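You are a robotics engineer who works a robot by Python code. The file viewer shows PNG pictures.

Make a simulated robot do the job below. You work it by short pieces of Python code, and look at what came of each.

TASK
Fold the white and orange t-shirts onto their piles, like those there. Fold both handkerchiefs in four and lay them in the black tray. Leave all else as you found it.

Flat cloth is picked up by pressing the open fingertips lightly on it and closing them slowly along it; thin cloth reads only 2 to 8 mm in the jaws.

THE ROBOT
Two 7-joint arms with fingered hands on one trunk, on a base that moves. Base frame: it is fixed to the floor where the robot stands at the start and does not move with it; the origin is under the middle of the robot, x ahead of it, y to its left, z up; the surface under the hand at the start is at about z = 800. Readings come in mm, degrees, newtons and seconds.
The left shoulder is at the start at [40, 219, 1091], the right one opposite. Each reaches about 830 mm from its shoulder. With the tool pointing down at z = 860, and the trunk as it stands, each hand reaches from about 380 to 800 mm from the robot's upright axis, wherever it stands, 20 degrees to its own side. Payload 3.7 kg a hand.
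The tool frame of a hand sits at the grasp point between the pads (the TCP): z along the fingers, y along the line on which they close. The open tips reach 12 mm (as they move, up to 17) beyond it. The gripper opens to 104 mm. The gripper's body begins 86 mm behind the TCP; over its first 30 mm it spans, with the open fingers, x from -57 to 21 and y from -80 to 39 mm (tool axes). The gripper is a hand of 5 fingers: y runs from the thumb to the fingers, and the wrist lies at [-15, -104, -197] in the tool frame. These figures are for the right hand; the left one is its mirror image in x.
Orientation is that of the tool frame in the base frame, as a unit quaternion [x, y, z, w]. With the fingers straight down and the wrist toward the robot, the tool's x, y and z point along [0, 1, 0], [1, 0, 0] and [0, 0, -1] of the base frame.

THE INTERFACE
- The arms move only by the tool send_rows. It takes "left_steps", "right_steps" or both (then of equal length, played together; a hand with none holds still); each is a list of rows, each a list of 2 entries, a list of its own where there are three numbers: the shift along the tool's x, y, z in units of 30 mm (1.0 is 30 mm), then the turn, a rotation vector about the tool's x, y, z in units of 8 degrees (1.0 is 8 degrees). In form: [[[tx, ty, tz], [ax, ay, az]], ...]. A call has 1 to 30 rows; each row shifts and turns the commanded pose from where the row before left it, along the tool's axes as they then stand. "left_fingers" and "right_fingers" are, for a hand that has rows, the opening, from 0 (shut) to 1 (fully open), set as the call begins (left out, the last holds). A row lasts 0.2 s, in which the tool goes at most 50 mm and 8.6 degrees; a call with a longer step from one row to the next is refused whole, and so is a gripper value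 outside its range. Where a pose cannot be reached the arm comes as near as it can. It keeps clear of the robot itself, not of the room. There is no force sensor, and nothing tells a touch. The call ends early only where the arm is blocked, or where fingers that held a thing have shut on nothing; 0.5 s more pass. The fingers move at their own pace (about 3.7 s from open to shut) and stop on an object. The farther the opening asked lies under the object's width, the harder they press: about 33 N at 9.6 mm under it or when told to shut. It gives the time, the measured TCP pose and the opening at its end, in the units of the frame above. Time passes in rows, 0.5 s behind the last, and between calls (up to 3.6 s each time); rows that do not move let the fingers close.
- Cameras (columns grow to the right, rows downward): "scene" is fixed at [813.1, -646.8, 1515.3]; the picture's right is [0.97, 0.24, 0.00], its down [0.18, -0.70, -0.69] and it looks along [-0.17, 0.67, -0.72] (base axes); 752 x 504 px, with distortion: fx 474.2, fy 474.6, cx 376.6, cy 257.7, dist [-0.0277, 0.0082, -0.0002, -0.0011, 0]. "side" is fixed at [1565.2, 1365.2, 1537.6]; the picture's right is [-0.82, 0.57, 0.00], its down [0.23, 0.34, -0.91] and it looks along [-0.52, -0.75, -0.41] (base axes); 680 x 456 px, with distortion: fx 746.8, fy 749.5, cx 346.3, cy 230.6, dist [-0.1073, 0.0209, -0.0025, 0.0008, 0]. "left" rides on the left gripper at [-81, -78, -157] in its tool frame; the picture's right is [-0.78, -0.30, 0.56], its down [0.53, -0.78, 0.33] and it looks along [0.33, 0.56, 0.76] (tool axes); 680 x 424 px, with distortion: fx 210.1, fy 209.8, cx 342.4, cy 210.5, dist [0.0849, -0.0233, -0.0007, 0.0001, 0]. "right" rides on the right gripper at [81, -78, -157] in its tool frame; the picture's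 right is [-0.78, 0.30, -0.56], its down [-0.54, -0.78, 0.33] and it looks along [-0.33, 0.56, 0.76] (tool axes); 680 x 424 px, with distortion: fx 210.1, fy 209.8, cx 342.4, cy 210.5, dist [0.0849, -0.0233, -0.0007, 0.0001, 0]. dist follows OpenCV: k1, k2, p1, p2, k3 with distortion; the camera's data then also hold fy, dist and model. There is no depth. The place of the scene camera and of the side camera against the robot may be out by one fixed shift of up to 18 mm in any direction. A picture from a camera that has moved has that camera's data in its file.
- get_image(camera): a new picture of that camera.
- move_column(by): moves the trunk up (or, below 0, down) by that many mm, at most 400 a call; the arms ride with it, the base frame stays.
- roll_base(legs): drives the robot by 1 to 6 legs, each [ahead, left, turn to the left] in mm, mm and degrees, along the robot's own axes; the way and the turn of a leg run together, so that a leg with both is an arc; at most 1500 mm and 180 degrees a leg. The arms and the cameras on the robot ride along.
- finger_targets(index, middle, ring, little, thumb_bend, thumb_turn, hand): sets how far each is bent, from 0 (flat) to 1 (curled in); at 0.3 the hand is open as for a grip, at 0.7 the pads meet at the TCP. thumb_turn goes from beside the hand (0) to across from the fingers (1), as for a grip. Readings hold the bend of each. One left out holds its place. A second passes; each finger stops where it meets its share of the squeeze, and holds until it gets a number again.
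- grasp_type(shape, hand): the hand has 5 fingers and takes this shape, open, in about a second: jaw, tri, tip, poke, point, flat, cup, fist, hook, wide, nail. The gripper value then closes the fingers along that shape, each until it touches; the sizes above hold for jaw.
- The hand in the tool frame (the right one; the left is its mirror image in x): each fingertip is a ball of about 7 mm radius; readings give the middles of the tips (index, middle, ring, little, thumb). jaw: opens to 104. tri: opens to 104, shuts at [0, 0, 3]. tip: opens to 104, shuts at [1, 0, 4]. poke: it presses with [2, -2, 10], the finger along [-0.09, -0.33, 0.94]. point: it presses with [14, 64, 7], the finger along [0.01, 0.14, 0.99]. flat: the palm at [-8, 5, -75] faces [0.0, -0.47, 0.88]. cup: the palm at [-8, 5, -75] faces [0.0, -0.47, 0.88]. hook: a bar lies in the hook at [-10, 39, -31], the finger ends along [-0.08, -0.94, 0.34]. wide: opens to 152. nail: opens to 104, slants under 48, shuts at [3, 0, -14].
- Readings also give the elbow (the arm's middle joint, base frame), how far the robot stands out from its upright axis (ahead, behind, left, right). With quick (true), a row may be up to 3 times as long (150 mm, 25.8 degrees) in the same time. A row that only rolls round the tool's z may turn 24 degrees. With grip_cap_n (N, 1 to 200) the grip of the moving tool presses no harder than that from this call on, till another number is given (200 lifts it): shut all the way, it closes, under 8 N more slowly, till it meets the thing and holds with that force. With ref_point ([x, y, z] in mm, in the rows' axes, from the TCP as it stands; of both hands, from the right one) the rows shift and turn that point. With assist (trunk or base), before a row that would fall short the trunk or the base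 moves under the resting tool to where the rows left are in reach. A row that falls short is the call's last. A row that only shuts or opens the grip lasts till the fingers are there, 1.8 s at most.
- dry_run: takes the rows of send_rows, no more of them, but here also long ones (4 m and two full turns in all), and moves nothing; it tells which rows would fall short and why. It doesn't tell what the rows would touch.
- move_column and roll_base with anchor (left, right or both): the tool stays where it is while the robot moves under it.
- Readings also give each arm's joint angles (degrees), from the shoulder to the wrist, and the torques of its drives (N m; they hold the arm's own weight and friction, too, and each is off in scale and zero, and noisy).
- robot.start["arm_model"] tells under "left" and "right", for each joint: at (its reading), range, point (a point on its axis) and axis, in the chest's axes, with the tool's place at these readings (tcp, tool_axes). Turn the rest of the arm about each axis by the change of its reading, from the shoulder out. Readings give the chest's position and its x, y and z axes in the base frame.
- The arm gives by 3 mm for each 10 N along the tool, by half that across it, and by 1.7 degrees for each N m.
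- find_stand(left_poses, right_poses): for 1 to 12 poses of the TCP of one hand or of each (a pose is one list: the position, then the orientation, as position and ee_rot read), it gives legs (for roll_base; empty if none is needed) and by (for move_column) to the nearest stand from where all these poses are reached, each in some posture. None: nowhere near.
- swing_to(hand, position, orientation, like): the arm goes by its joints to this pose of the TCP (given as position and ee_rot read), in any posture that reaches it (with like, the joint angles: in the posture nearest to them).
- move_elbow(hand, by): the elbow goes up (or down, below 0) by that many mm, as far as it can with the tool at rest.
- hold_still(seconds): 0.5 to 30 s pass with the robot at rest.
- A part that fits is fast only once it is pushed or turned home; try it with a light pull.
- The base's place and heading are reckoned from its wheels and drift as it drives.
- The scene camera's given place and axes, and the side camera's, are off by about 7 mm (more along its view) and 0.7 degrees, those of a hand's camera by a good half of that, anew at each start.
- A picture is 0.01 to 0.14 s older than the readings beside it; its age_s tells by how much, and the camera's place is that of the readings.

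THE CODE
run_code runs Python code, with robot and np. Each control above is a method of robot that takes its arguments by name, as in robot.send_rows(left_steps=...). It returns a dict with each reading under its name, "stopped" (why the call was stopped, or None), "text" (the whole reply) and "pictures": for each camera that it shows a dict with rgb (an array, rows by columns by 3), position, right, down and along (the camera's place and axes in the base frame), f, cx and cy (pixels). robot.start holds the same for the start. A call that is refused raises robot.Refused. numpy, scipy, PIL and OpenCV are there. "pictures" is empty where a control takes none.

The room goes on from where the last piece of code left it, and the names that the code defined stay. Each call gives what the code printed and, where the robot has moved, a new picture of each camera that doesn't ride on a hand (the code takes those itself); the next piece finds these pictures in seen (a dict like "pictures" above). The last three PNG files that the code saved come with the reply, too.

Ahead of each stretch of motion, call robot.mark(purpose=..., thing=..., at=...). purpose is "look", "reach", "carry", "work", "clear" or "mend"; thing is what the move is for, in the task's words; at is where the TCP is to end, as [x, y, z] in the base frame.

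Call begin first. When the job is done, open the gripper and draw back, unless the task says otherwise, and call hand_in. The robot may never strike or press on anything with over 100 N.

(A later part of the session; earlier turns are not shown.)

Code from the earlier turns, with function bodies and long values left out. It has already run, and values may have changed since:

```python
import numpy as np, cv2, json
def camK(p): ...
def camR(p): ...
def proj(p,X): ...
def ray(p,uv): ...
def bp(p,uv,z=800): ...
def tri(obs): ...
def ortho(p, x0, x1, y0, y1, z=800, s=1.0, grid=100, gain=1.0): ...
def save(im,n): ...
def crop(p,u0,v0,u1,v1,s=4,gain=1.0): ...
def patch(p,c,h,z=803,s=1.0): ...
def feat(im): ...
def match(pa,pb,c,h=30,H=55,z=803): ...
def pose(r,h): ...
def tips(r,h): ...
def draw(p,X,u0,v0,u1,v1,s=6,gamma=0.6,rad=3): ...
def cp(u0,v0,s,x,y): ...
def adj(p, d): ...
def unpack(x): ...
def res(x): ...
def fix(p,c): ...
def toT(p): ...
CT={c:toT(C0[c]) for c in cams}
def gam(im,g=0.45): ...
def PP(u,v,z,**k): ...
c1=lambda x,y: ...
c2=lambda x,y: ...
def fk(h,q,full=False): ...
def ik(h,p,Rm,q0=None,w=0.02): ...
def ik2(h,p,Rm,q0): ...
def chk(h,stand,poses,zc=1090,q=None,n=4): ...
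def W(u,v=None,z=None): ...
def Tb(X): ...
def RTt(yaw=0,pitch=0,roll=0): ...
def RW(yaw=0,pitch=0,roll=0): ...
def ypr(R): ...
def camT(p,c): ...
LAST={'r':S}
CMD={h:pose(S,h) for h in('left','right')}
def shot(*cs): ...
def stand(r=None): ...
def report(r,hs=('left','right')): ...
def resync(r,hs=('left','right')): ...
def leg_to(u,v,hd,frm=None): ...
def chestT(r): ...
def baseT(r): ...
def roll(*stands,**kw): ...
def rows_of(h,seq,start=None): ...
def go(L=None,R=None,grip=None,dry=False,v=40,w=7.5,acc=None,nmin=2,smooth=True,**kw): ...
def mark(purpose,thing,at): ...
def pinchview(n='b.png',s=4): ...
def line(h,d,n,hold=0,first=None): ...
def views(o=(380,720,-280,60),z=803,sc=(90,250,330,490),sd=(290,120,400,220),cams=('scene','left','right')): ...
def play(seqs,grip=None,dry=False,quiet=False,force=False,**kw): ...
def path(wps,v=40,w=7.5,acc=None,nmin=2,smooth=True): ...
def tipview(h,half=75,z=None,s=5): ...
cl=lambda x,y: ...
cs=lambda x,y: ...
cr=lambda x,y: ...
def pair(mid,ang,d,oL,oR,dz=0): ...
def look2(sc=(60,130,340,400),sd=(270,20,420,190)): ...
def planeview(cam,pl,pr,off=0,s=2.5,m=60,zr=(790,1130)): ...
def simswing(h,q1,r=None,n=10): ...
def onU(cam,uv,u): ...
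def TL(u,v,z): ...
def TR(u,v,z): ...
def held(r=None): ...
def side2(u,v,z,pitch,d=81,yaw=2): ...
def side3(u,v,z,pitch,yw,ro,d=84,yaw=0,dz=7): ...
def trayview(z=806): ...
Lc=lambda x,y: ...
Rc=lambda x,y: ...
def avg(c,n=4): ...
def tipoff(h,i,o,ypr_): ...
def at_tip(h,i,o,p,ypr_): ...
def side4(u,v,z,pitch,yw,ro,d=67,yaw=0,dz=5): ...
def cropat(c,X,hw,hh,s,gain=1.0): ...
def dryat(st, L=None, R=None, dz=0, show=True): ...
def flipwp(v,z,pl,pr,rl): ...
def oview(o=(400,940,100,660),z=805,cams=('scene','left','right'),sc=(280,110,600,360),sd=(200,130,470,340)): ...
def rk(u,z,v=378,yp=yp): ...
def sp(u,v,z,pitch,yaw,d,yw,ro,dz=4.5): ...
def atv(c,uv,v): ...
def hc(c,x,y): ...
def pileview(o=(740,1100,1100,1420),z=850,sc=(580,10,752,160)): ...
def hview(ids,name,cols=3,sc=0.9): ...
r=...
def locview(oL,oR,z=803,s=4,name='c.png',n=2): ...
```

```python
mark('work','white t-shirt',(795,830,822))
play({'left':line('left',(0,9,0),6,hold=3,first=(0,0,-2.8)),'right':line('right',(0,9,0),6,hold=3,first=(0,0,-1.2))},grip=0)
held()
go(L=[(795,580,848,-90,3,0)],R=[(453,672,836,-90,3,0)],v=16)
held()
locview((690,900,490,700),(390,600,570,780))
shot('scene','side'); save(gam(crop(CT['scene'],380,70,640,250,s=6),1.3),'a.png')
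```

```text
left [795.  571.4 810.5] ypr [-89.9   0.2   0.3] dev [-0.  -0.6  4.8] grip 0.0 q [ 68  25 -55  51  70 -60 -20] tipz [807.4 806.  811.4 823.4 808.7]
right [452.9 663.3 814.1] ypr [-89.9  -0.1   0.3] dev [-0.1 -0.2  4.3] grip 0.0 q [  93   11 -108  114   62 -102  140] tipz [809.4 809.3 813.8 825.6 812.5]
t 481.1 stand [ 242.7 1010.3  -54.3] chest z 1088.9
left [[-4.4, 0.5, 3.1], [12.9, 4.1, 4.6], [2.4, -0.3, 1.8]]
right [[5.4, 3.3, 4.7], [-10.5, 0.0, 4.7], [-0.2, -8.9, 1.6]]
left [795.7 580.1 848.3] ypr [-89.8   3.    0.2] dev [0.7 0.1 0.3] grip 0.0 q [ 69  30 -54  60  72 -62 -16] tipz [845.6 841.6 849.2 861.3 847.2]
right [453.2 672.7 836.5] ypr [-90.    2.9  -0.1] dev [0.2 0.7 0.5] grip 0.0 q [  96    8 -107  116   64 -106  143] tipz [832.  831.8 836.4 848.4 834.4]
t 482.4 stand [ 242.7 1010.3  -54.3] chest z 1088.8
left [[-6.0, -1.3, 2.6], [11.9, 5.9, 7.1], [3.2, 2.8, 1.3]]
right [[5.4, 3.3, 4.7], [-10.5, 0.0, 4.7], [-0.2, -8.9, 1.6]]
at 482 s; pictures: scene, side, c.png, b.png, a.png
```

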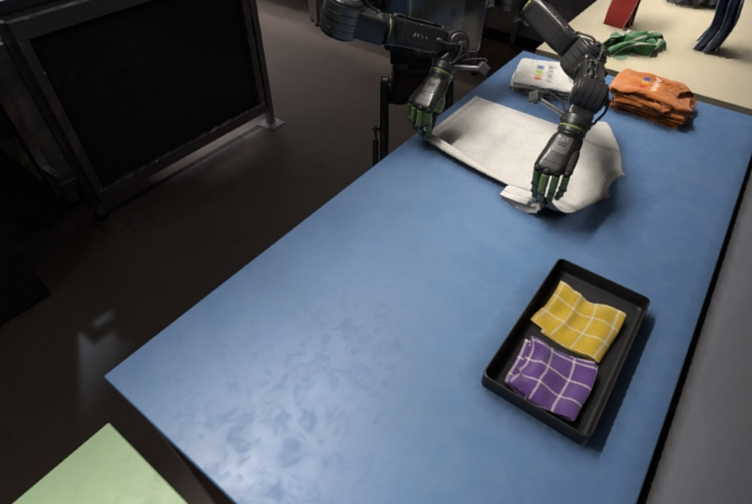

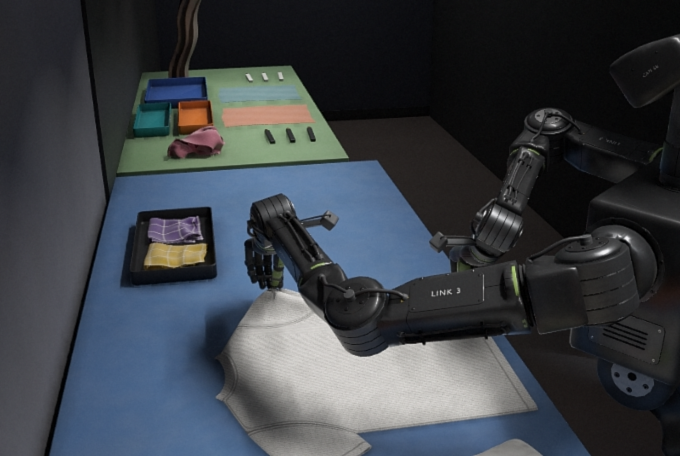

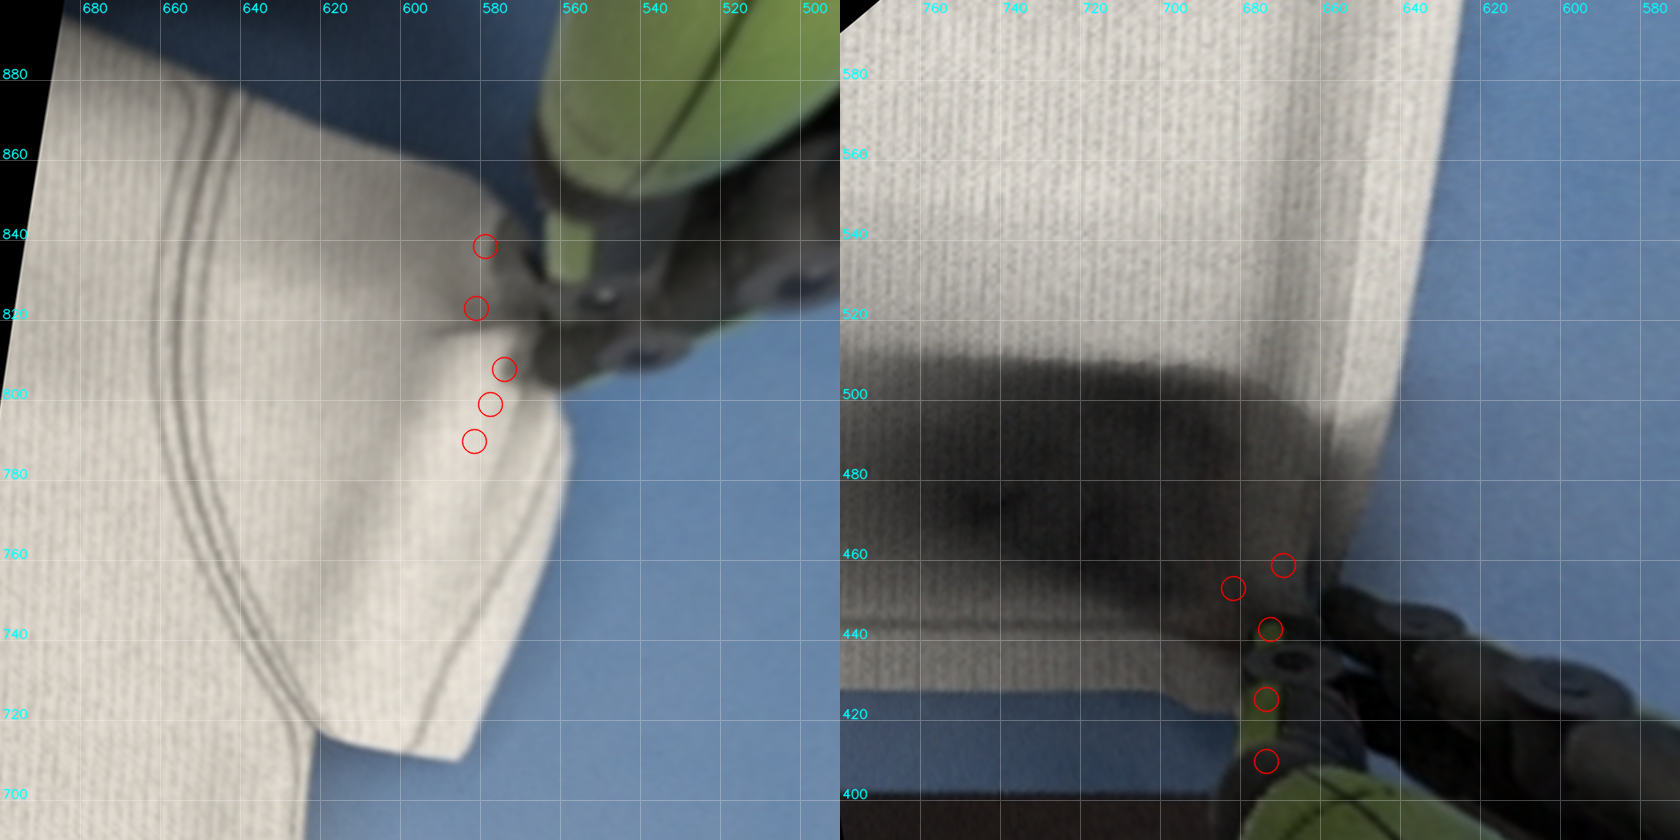

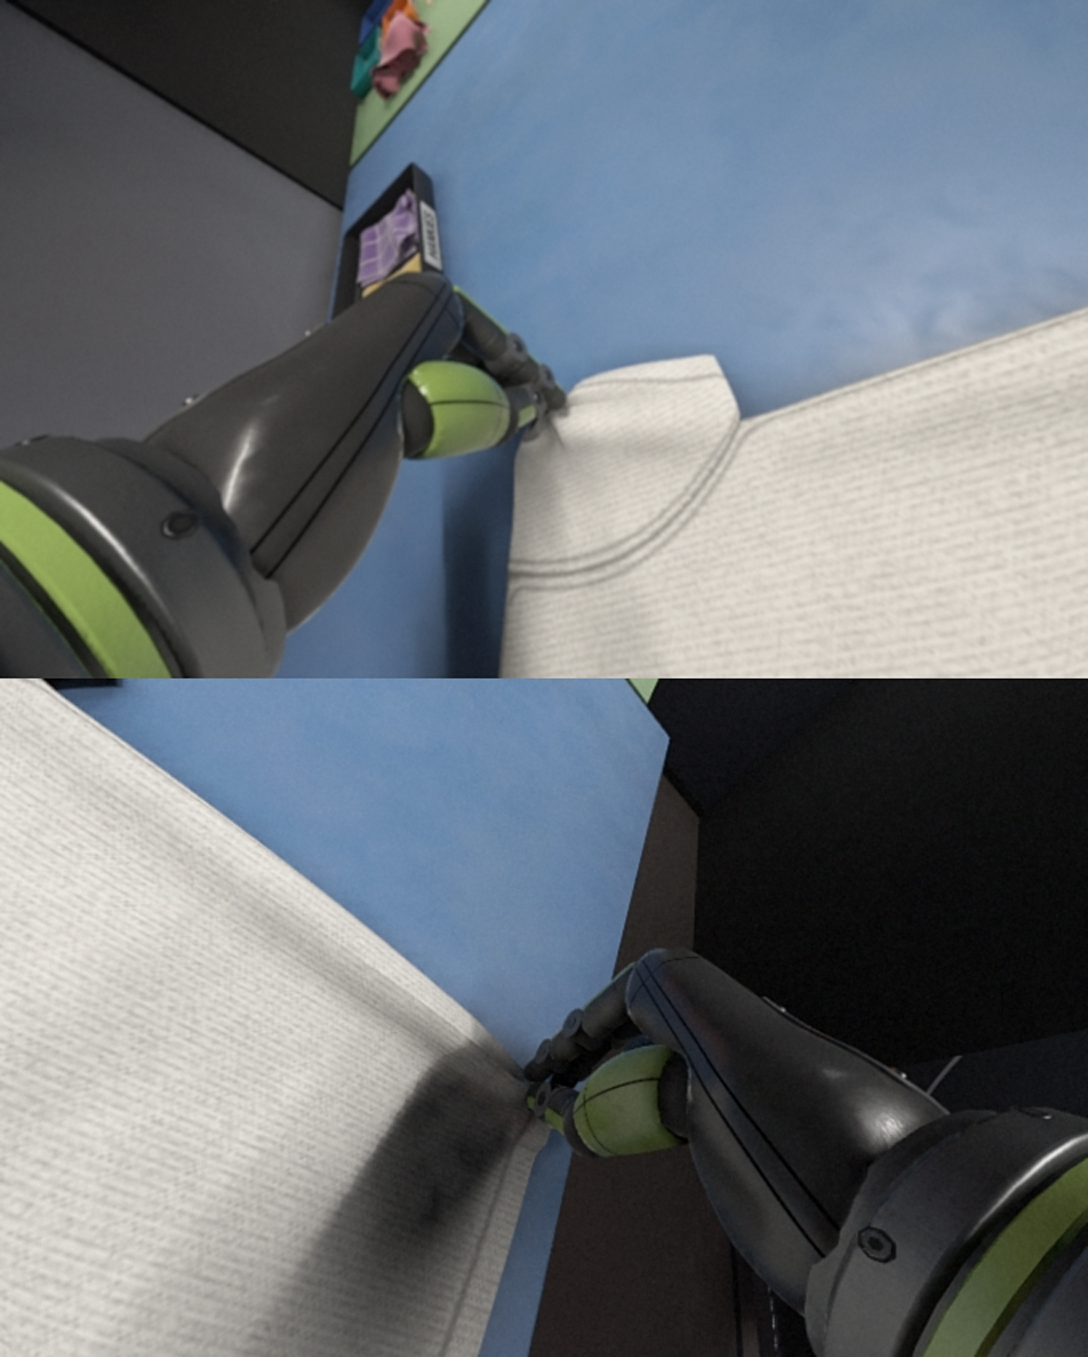

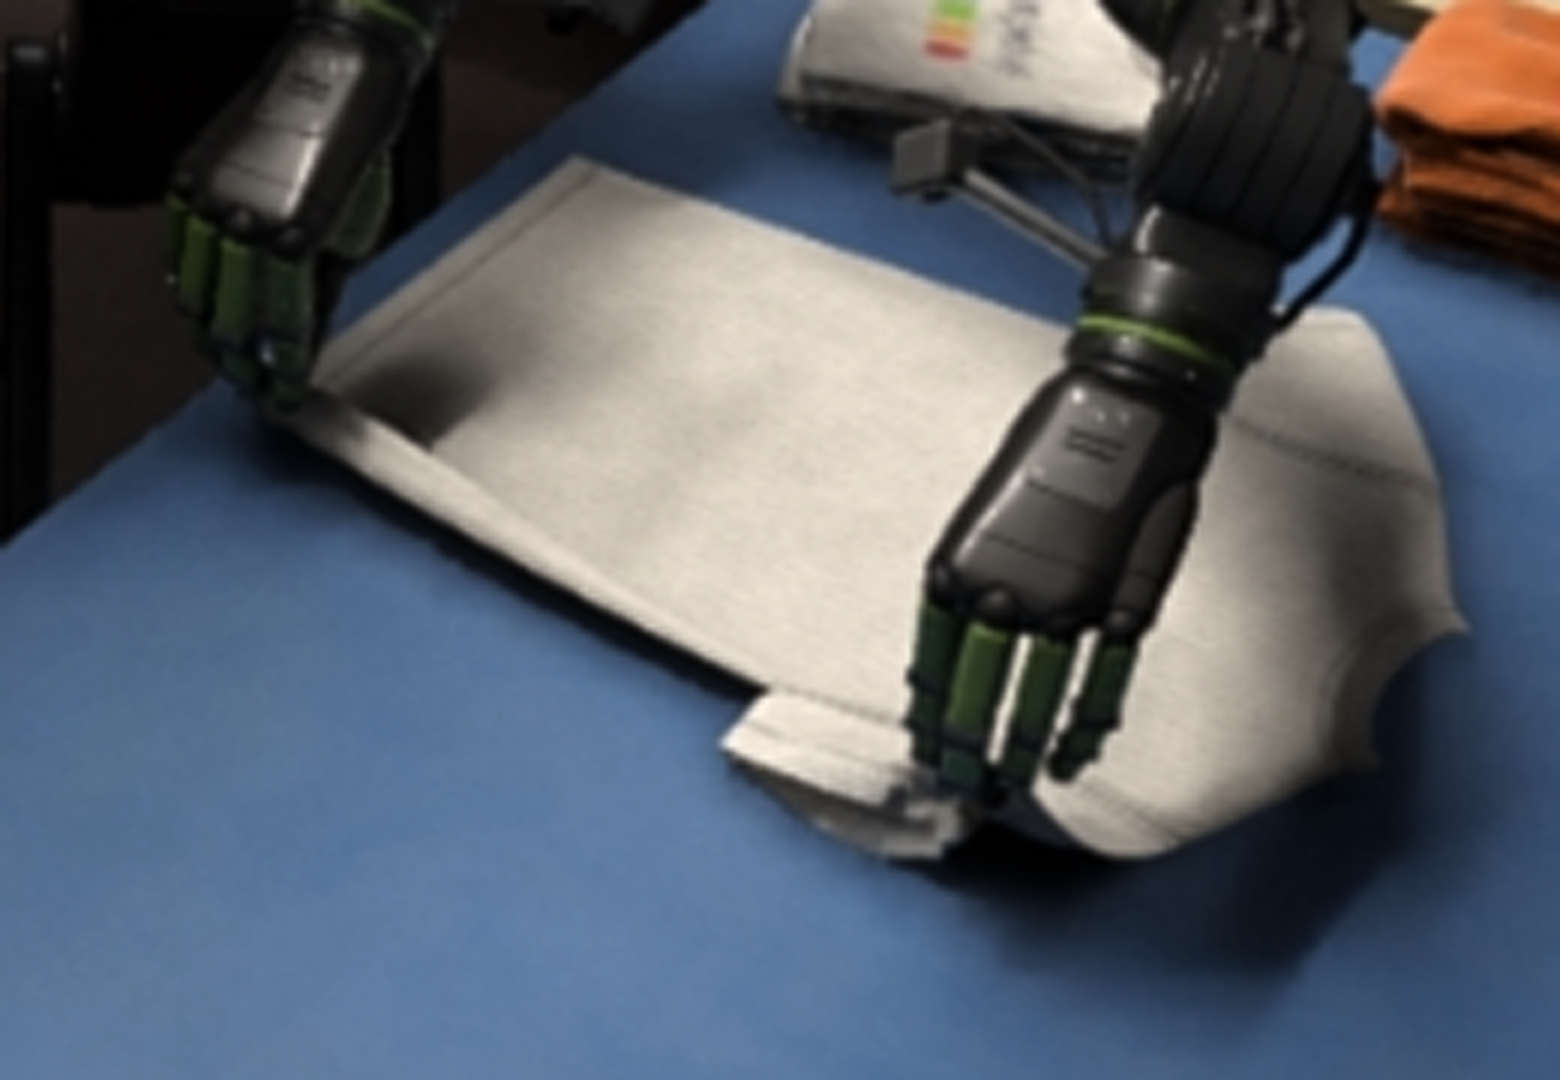

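```python
go(L=[(797,604,878,-90,6,0),(798,648,917,-90,10,0),(799,706,932,-90,14,0),(798,762,915,-90,14,0),(797,800,872,-90,10,0),(796,812,846,-90,6,0)],
   R=[(452,680,846,-90,6,0),(451,694,858,-90,10,0),(451,712,864,-90,14,0),(451,726,860,-90,14,0),(452,734,847,-90,10,0),(452,736,838,-90,6,0)],v=26,w=4)
def wview(oL=(690,900,680,890),oR=(390,600,630,840),z=808,sc=(380,70,640,250),sd=(190,250,560,456)):
    locview(oL,oR,z=z)
    avg('scene',2); shot('side')
    A=gam(crop(CT['scene'],*sc,s=1300/(sc[2]-sc[0])),1.2); B=crop(CT['side'],*sd,s=1300/(sd[2]-sd[0])); n=min(A.shape[1],B.shape[1])
    save(np.vstack([A[:,:n],B[:,:n]]),'a.png')
wview()
```

```text
left [796.3 812.1 845.1] ypr [-89.9   6.1   0.2] dev [ 0.3  0.1 -0.9] grip 0.0 q [ 41  75 -43 104  88 -50 -14] tipz [843.  841.1 845.5 857.7 846.4]
right [451.4 736.2 837.9] ypr [-90.1   5.9  -0.3] dev [-0.6  0.2 -0.1] grip 0.0 q [  93   -2 -105  117   68 -114  154] tipz [833.5 833.3 837.9 849.9 835.4]
t 485.7 stand [ 242.7 1010.3  -54.3] chest z 1089.4
at 486 s; pictures: scene, side, c.png, b.png, a.png
```

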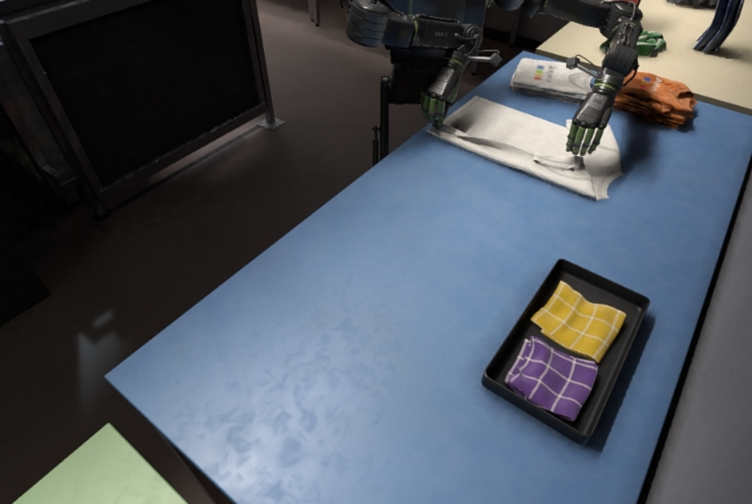

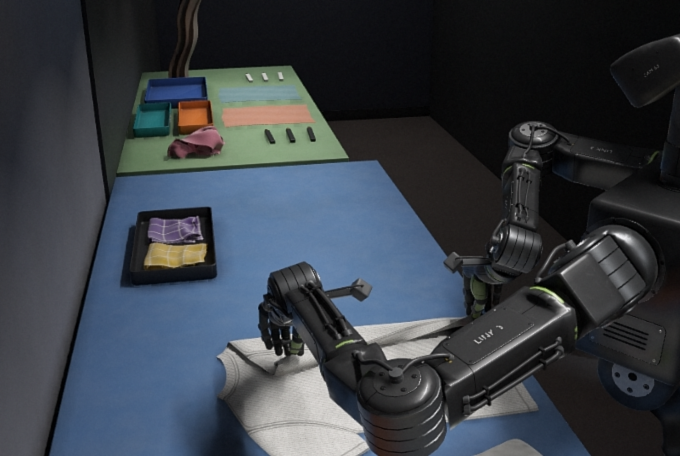

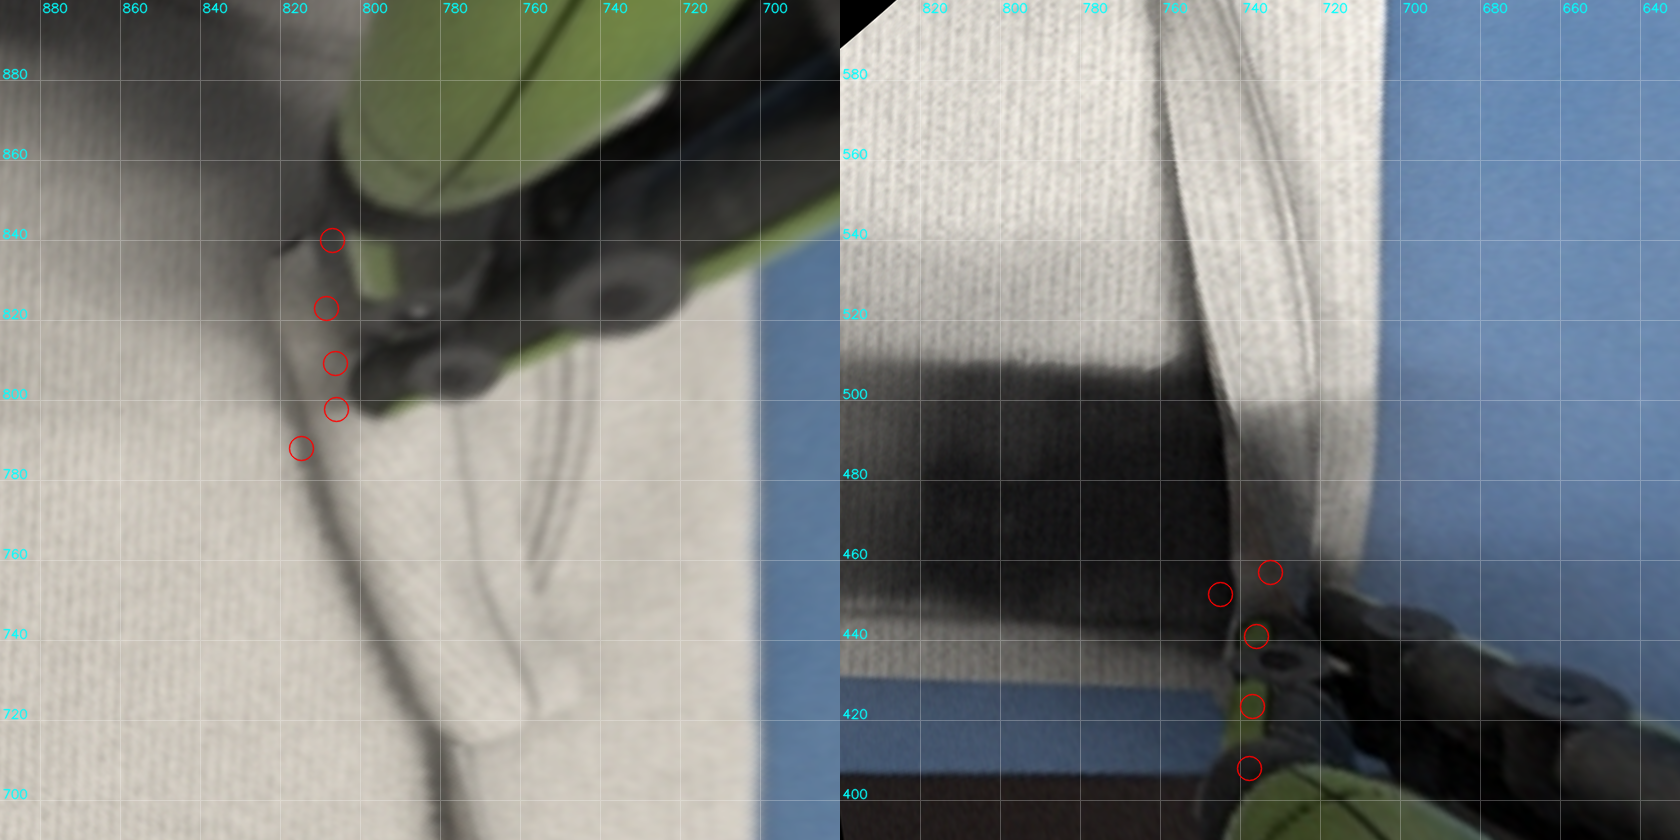

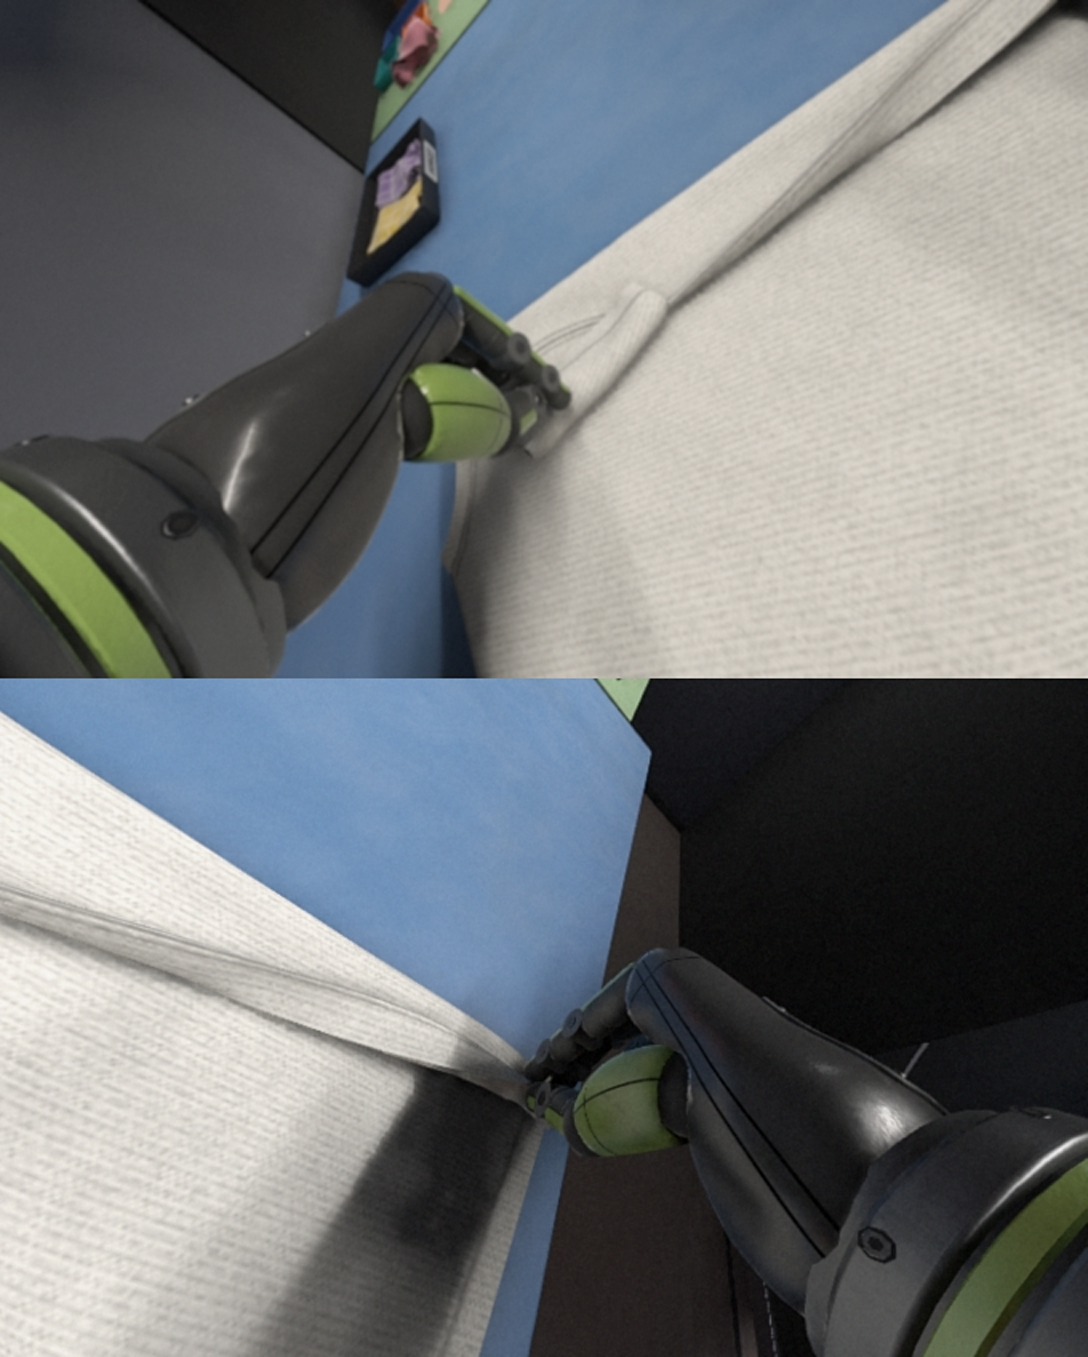

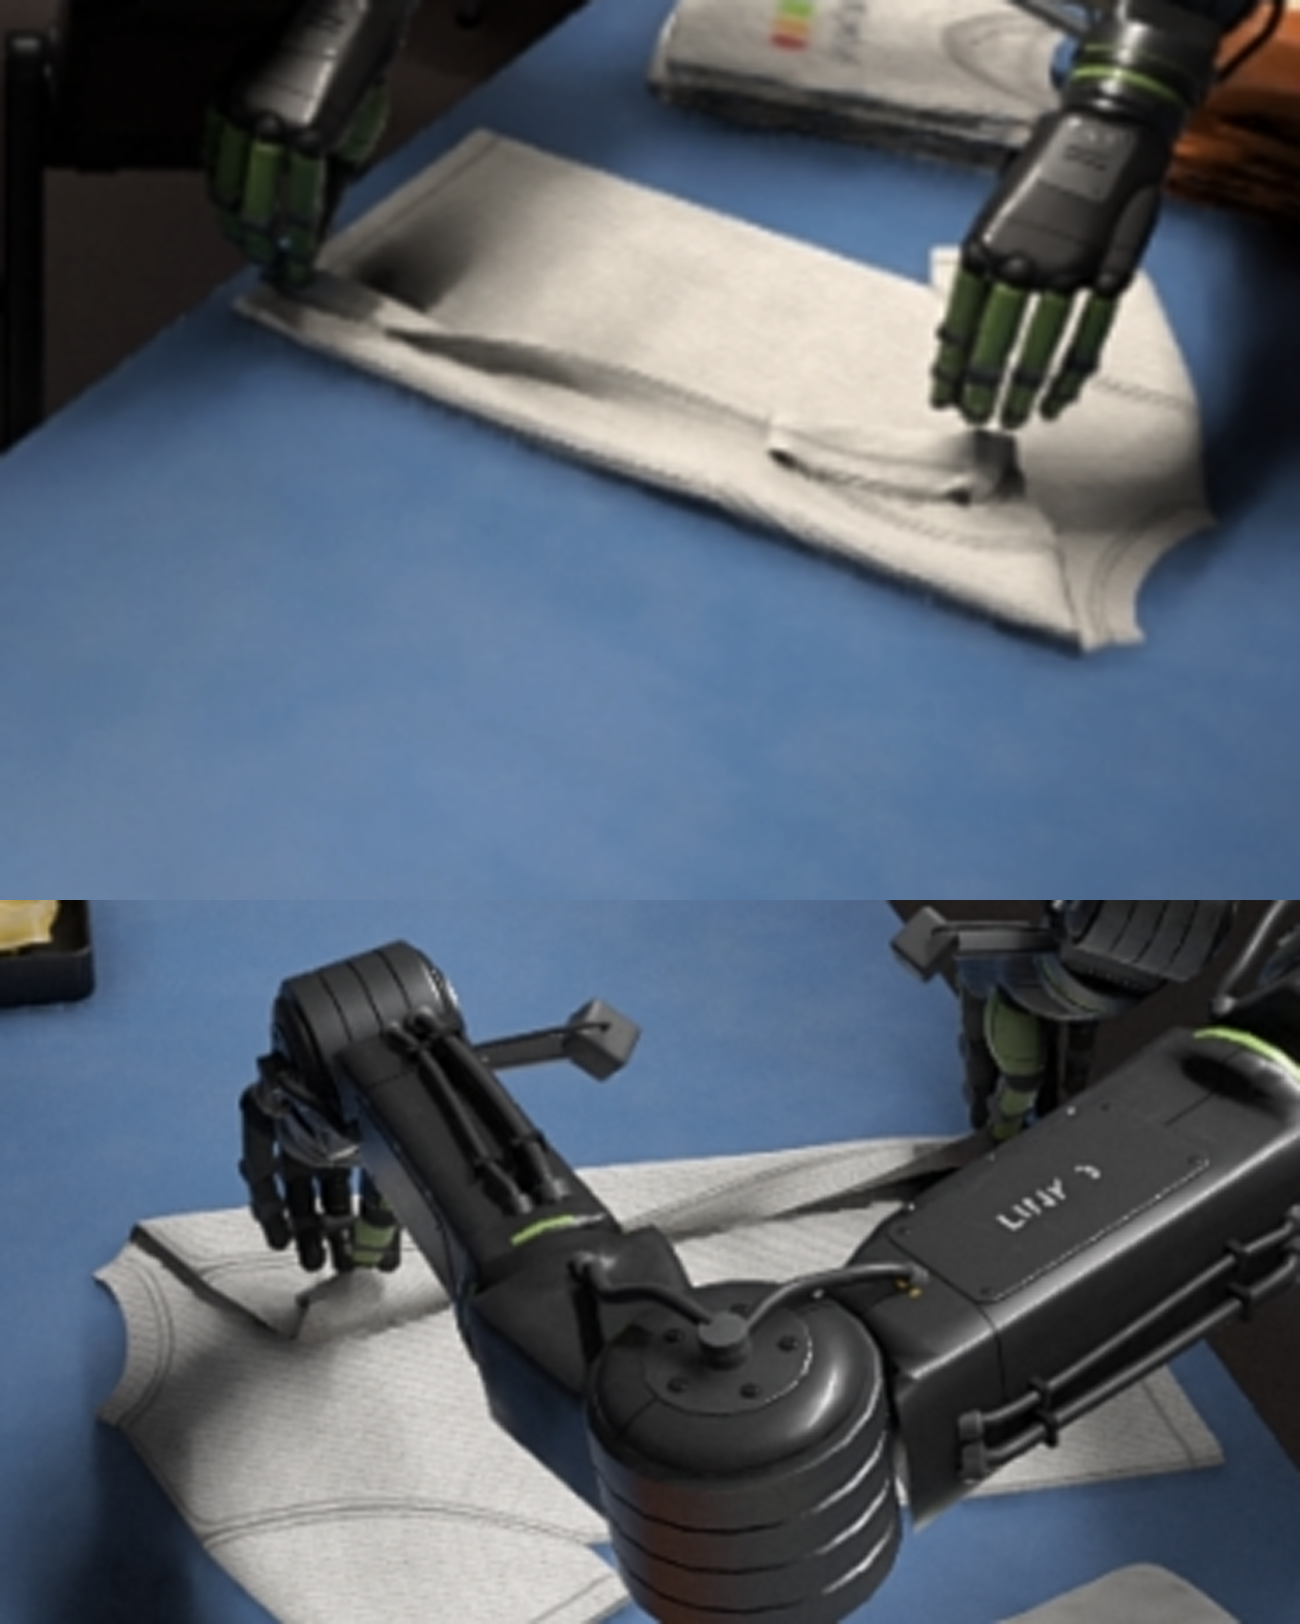

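```python
mark('work','white t-shirt',(775,885,820))
oL=(-90-12,-12,0)   # yaw so that the stroke runs across the cuff's crease
oL=(-78,-12,0)
pL=at_tip('left',0,56,(772,776,811),oL)
pLa=at_tip('left',0,56,(772,774,838),oL)
oR=(-90,-8,0)
pR=at_tip('right',0,0,(457,730,818),oR)
print(np.round(pL),np.round(pR))
go(L=[pLa,pL],R=[(452,737,830,-90,-3,0),pR],grip={'left':56},v=7,w=3,dry=True)
```

```text
[771. 810. 822. -78. -12.   0.] [451. 736. 823. -90.  -8.   0.]
14 rows: every row is in reach
at 486 s; pictures: scene, side
```

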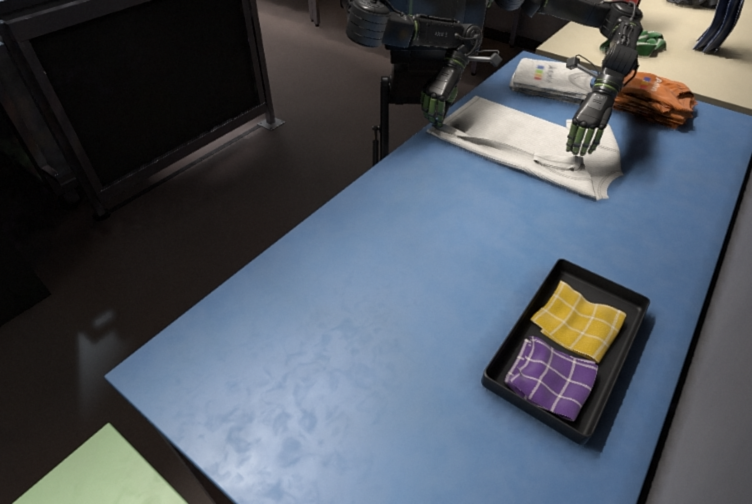

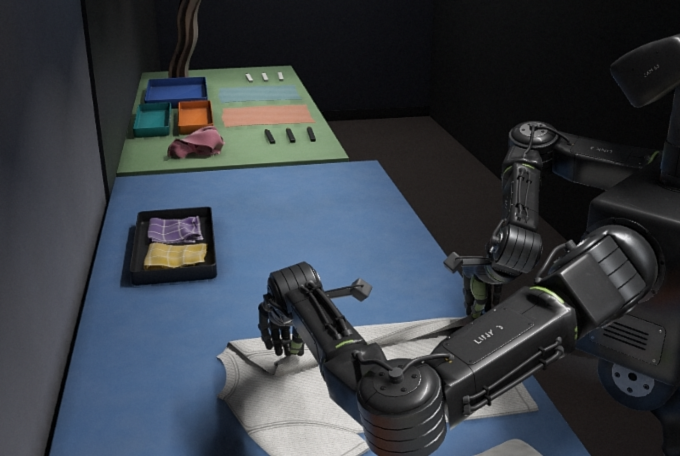

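```python
pL=at_tip('left',0,56,(772,779,811),oL)
pLa=at_tip('left',0,56,(772,777,838),oL)
go(L=[pLa,pL],R=[(452,737,830,-90,-3,0),pR],grip={'left':56},v=8,w=3.5)
def stroke(h,p0,d,n,o0,o1,y0,y1=None,dz=0):
    # index tip runs from p0 by d while the hand opens from o0 to o1 at its own pace
    y1=y0 if y1 is None else y1; s=[]
    for i in range(n):
        f=(i+1)/n; o=min(o1,o0+28*0.2*(i+1)) if o1>=o0 else max(o1,o0-28*0.2*(i+1))
        y=tuple(np.array(y0,float)*(1-f)+np.array(y1,float)*f)
        p=np.array(p0,float)+np.array([d[0],d[1],0])*f+[0,0,dz*min(1,3*f)]
        x=at_tip(h,0,o,p,y); s.append((W(np.array(x[:3])),RW(*x[3:])))
    return s
sl=stroke('left',(772,779,811),(-8,38),9,56,56,oL)
sr=stroke('right',(457,730,818),(0,24),9,0,46,oR,(-90,-12,0),dz=-3.5)
play({'left':sl,'right':sr},grip={'right':46})
wview()
```

```text
left [770.7 813.  822.9] ypr [-77.9 -11.6   0.1] dev [-0.2  0.1  0.5] grip 55.7 q [ 50  64 -49 106  70 -73  11] tipz [811.8 812.  815.6 827.2 827.6]
right [450.5 736.4 824. ] ypr [-90.1  -7.8  -0. ] dev [-0.5  0.   0.9] grip 0.0 q [  93    5 -104  117   71 -101  148] tipz [818.9 820.4 824.  835.7 823.5]
t 489.0 stand [ 242.7 1010.3  -54.3] chest z 1091.2
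left [763.2 851.1 822.7] ypr [-77.9 -11.6   0.1] dev [0.3 0.2 0.3] grip 55.7 q [ 45  72 -48 112  73 -69  12] tipz [811.6 811.8 815.4 827.  827.4]
right [450.6 783.5 825.5] ypr [-89.9 -11.9   0.2] dev [-0.4  1.1  0.7] grip 45.2 q [  91    1 -101  118   74 -102  153] tipz [816.  815.4 819.6 830.  828.7]
t 491.3 stand [ 242.7 1010.3  -54.3] chest z 1091.1
at 491 s; pictures: scene, side, c.png, b.png, a.png
```

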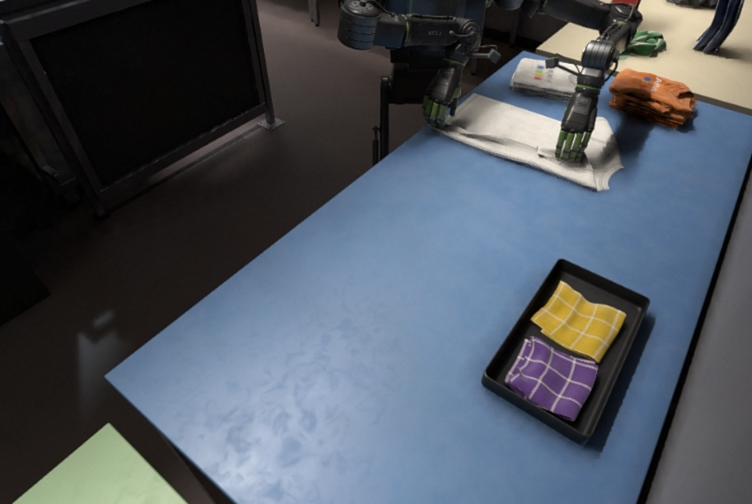

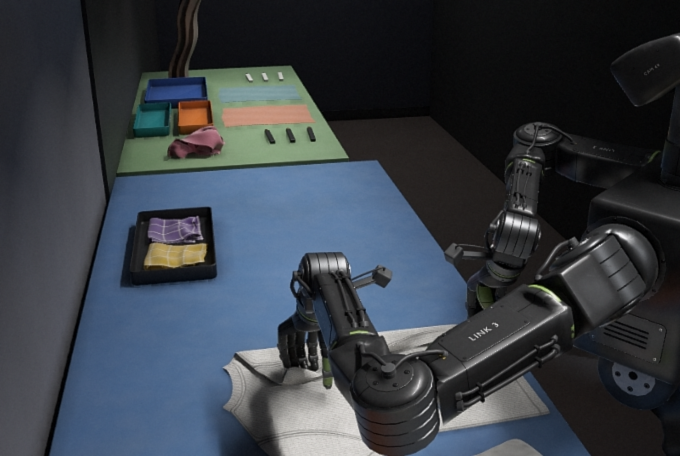

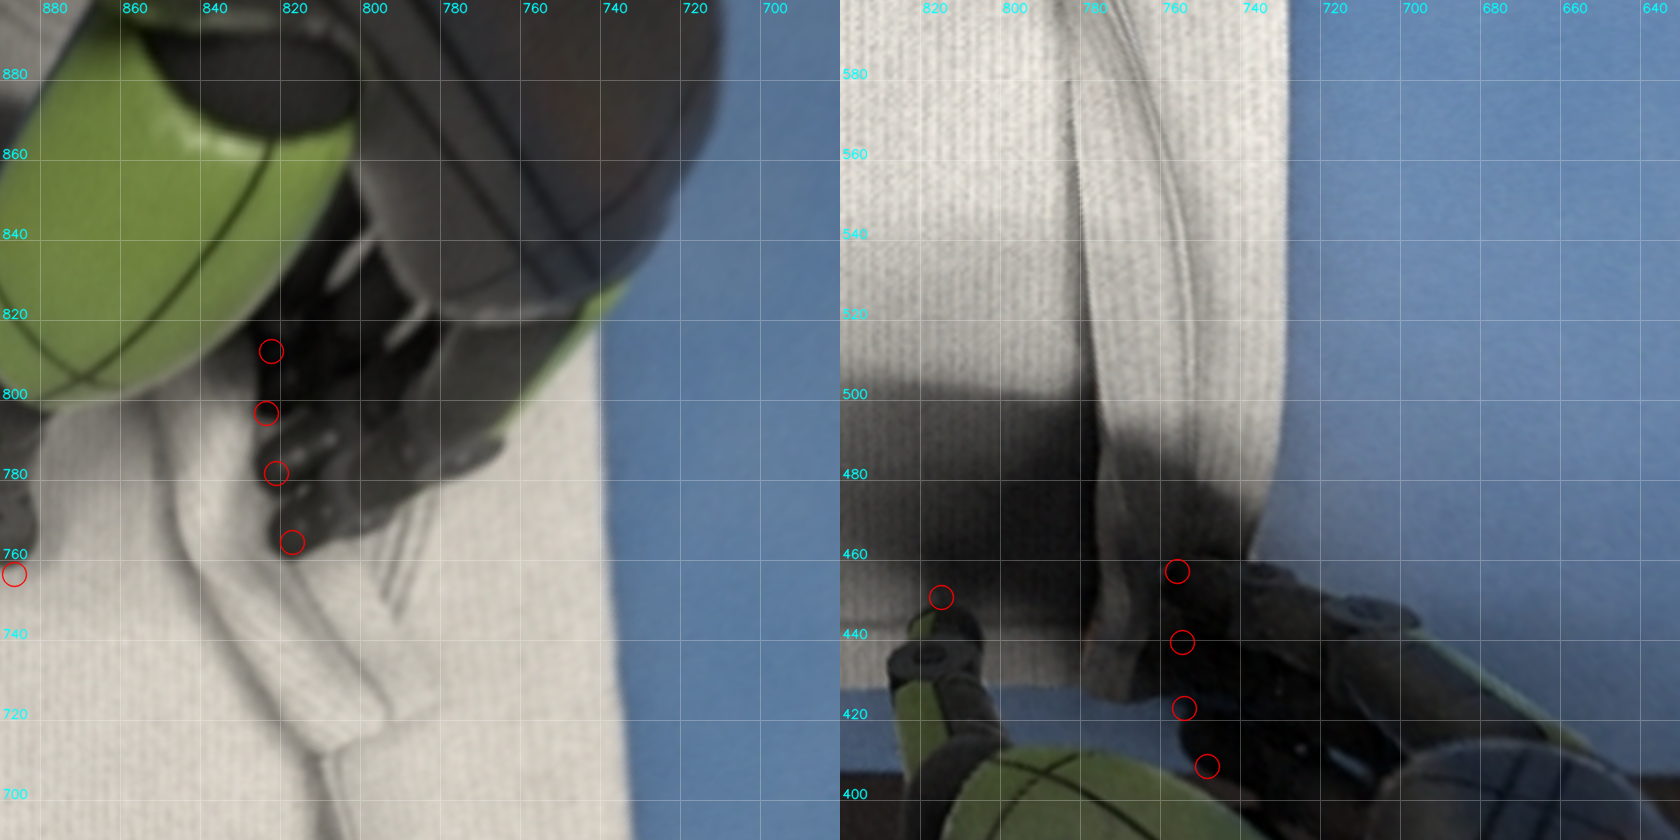

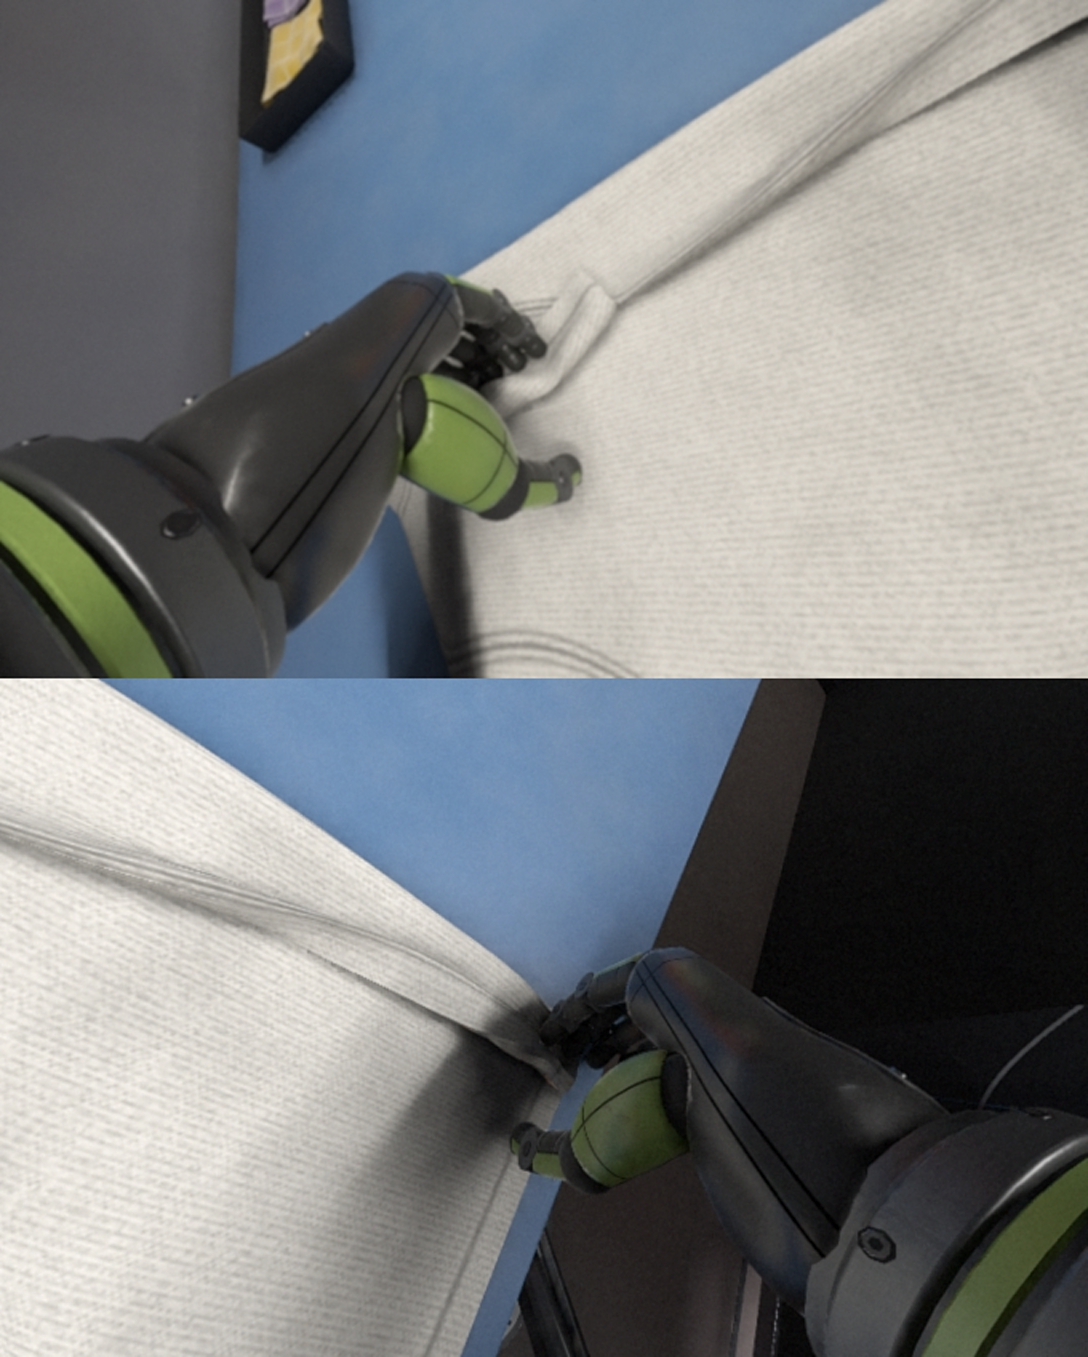

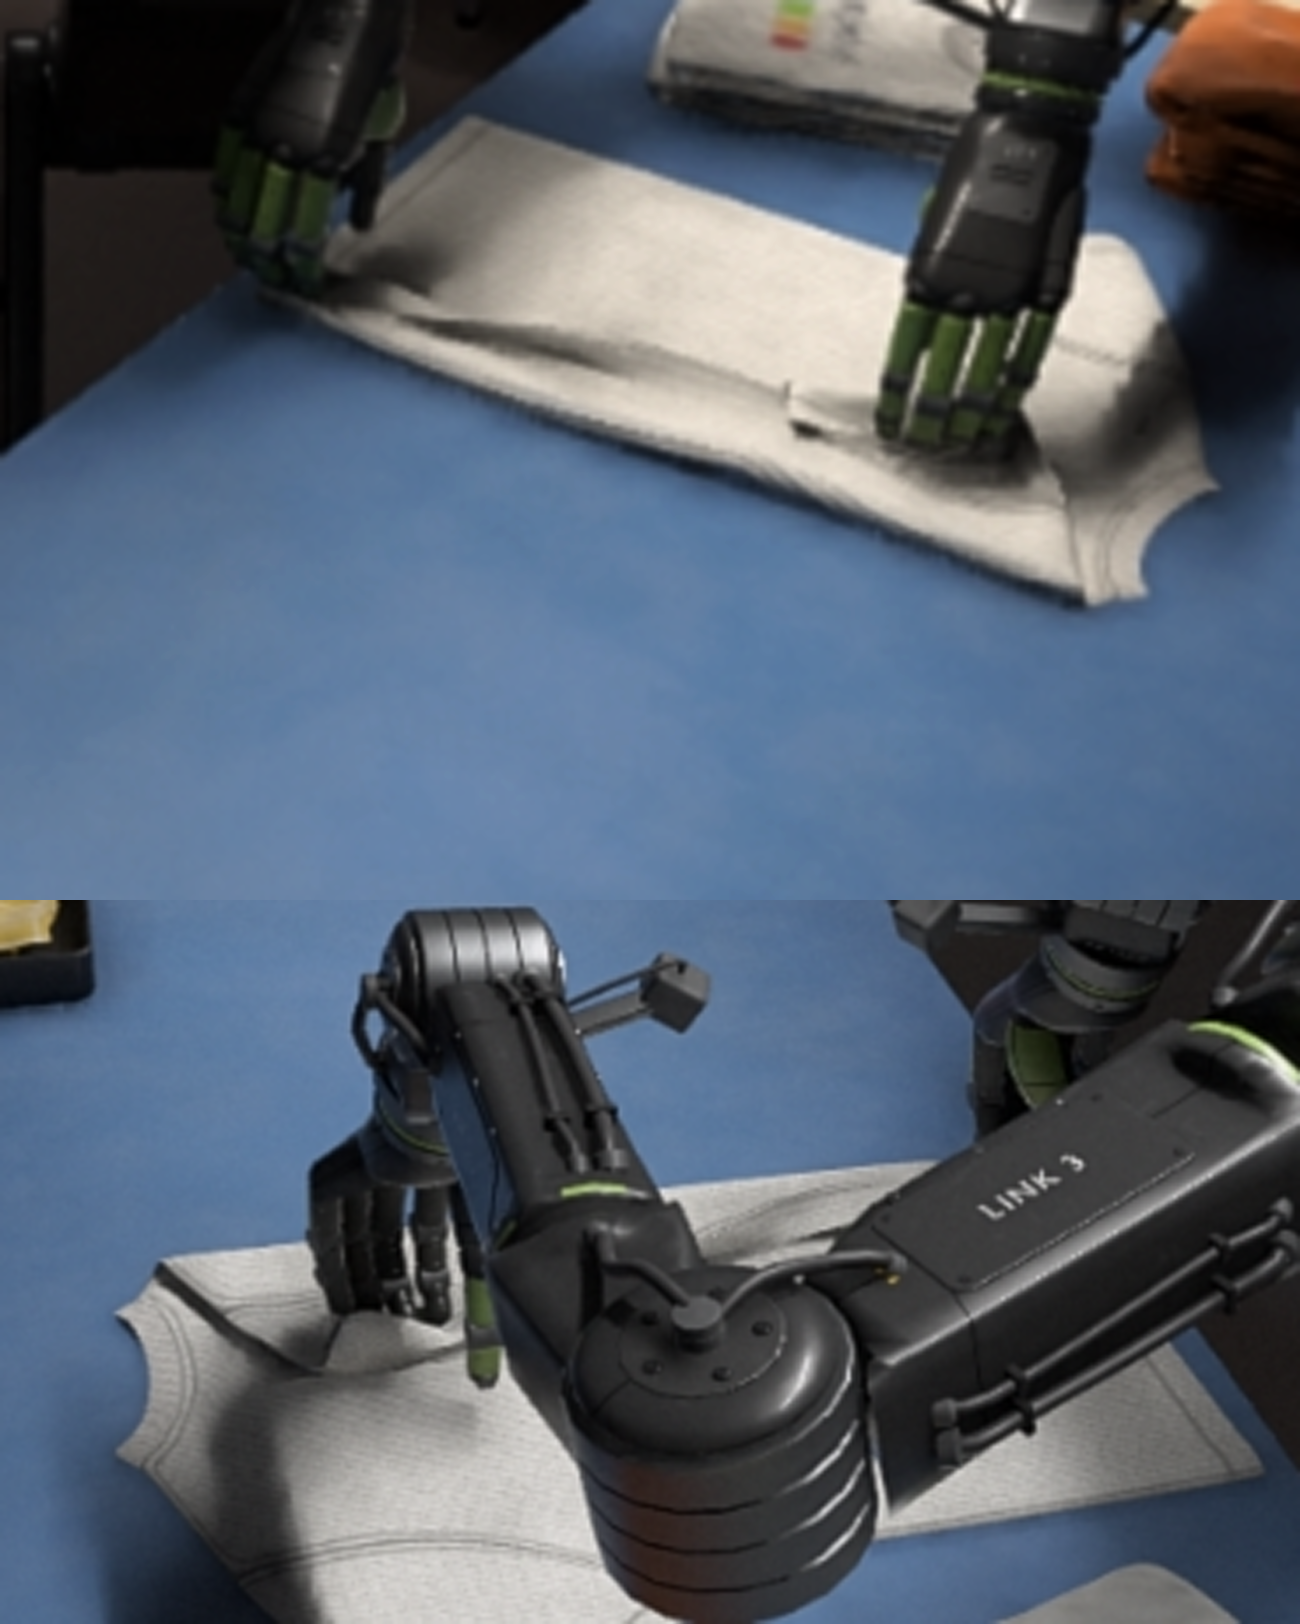

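```python
o=(380,1000,620,1200)
save(np.hstack([ortho(CT[c],*o,z=804,s=1.5,grid=50) for c in ('scene','side')]),'a.png')
save(np.hstack([ortho(CT[c],*o,z=804,s=1.5,grid=50) for c in ('left','right')]),'c.png')
l=Tb(CMD['left'][0]); r_=Tb(CMD['right'][0]); print(l,r_)
Ls=[(l[0]+8,l[1]-250,l[2],-78,-12,0),(795,700,880,-90,0,0),(795,850,860,-90,0,0),(795,850,806,-90,0,0),(797,700,930,-90,-10,0),(795,590,826,-90,-10,0),(795,570,900,-90,0,0)]
Rs=[(r_[0],r_[1]-240,r_[2],-90,-12,0),(452,620,870,-90,0,0),(452,755,850,-90,0,0),(452,755,810,-90,0,0),(452,700,862,-90,-10,0),(452,675,824,-90,-10,0),(452,660,900,-90,0,0)]
dryat(stand(),L=Ls,R=Rs)
```

```text
[762.93 850.88 822.39] [451.   782.47 824.85]
[ 242.67 1010.34  -54.3 ] 0 every row is in reach
at 491 s; pictures: scene, side, a.png, c.png
```

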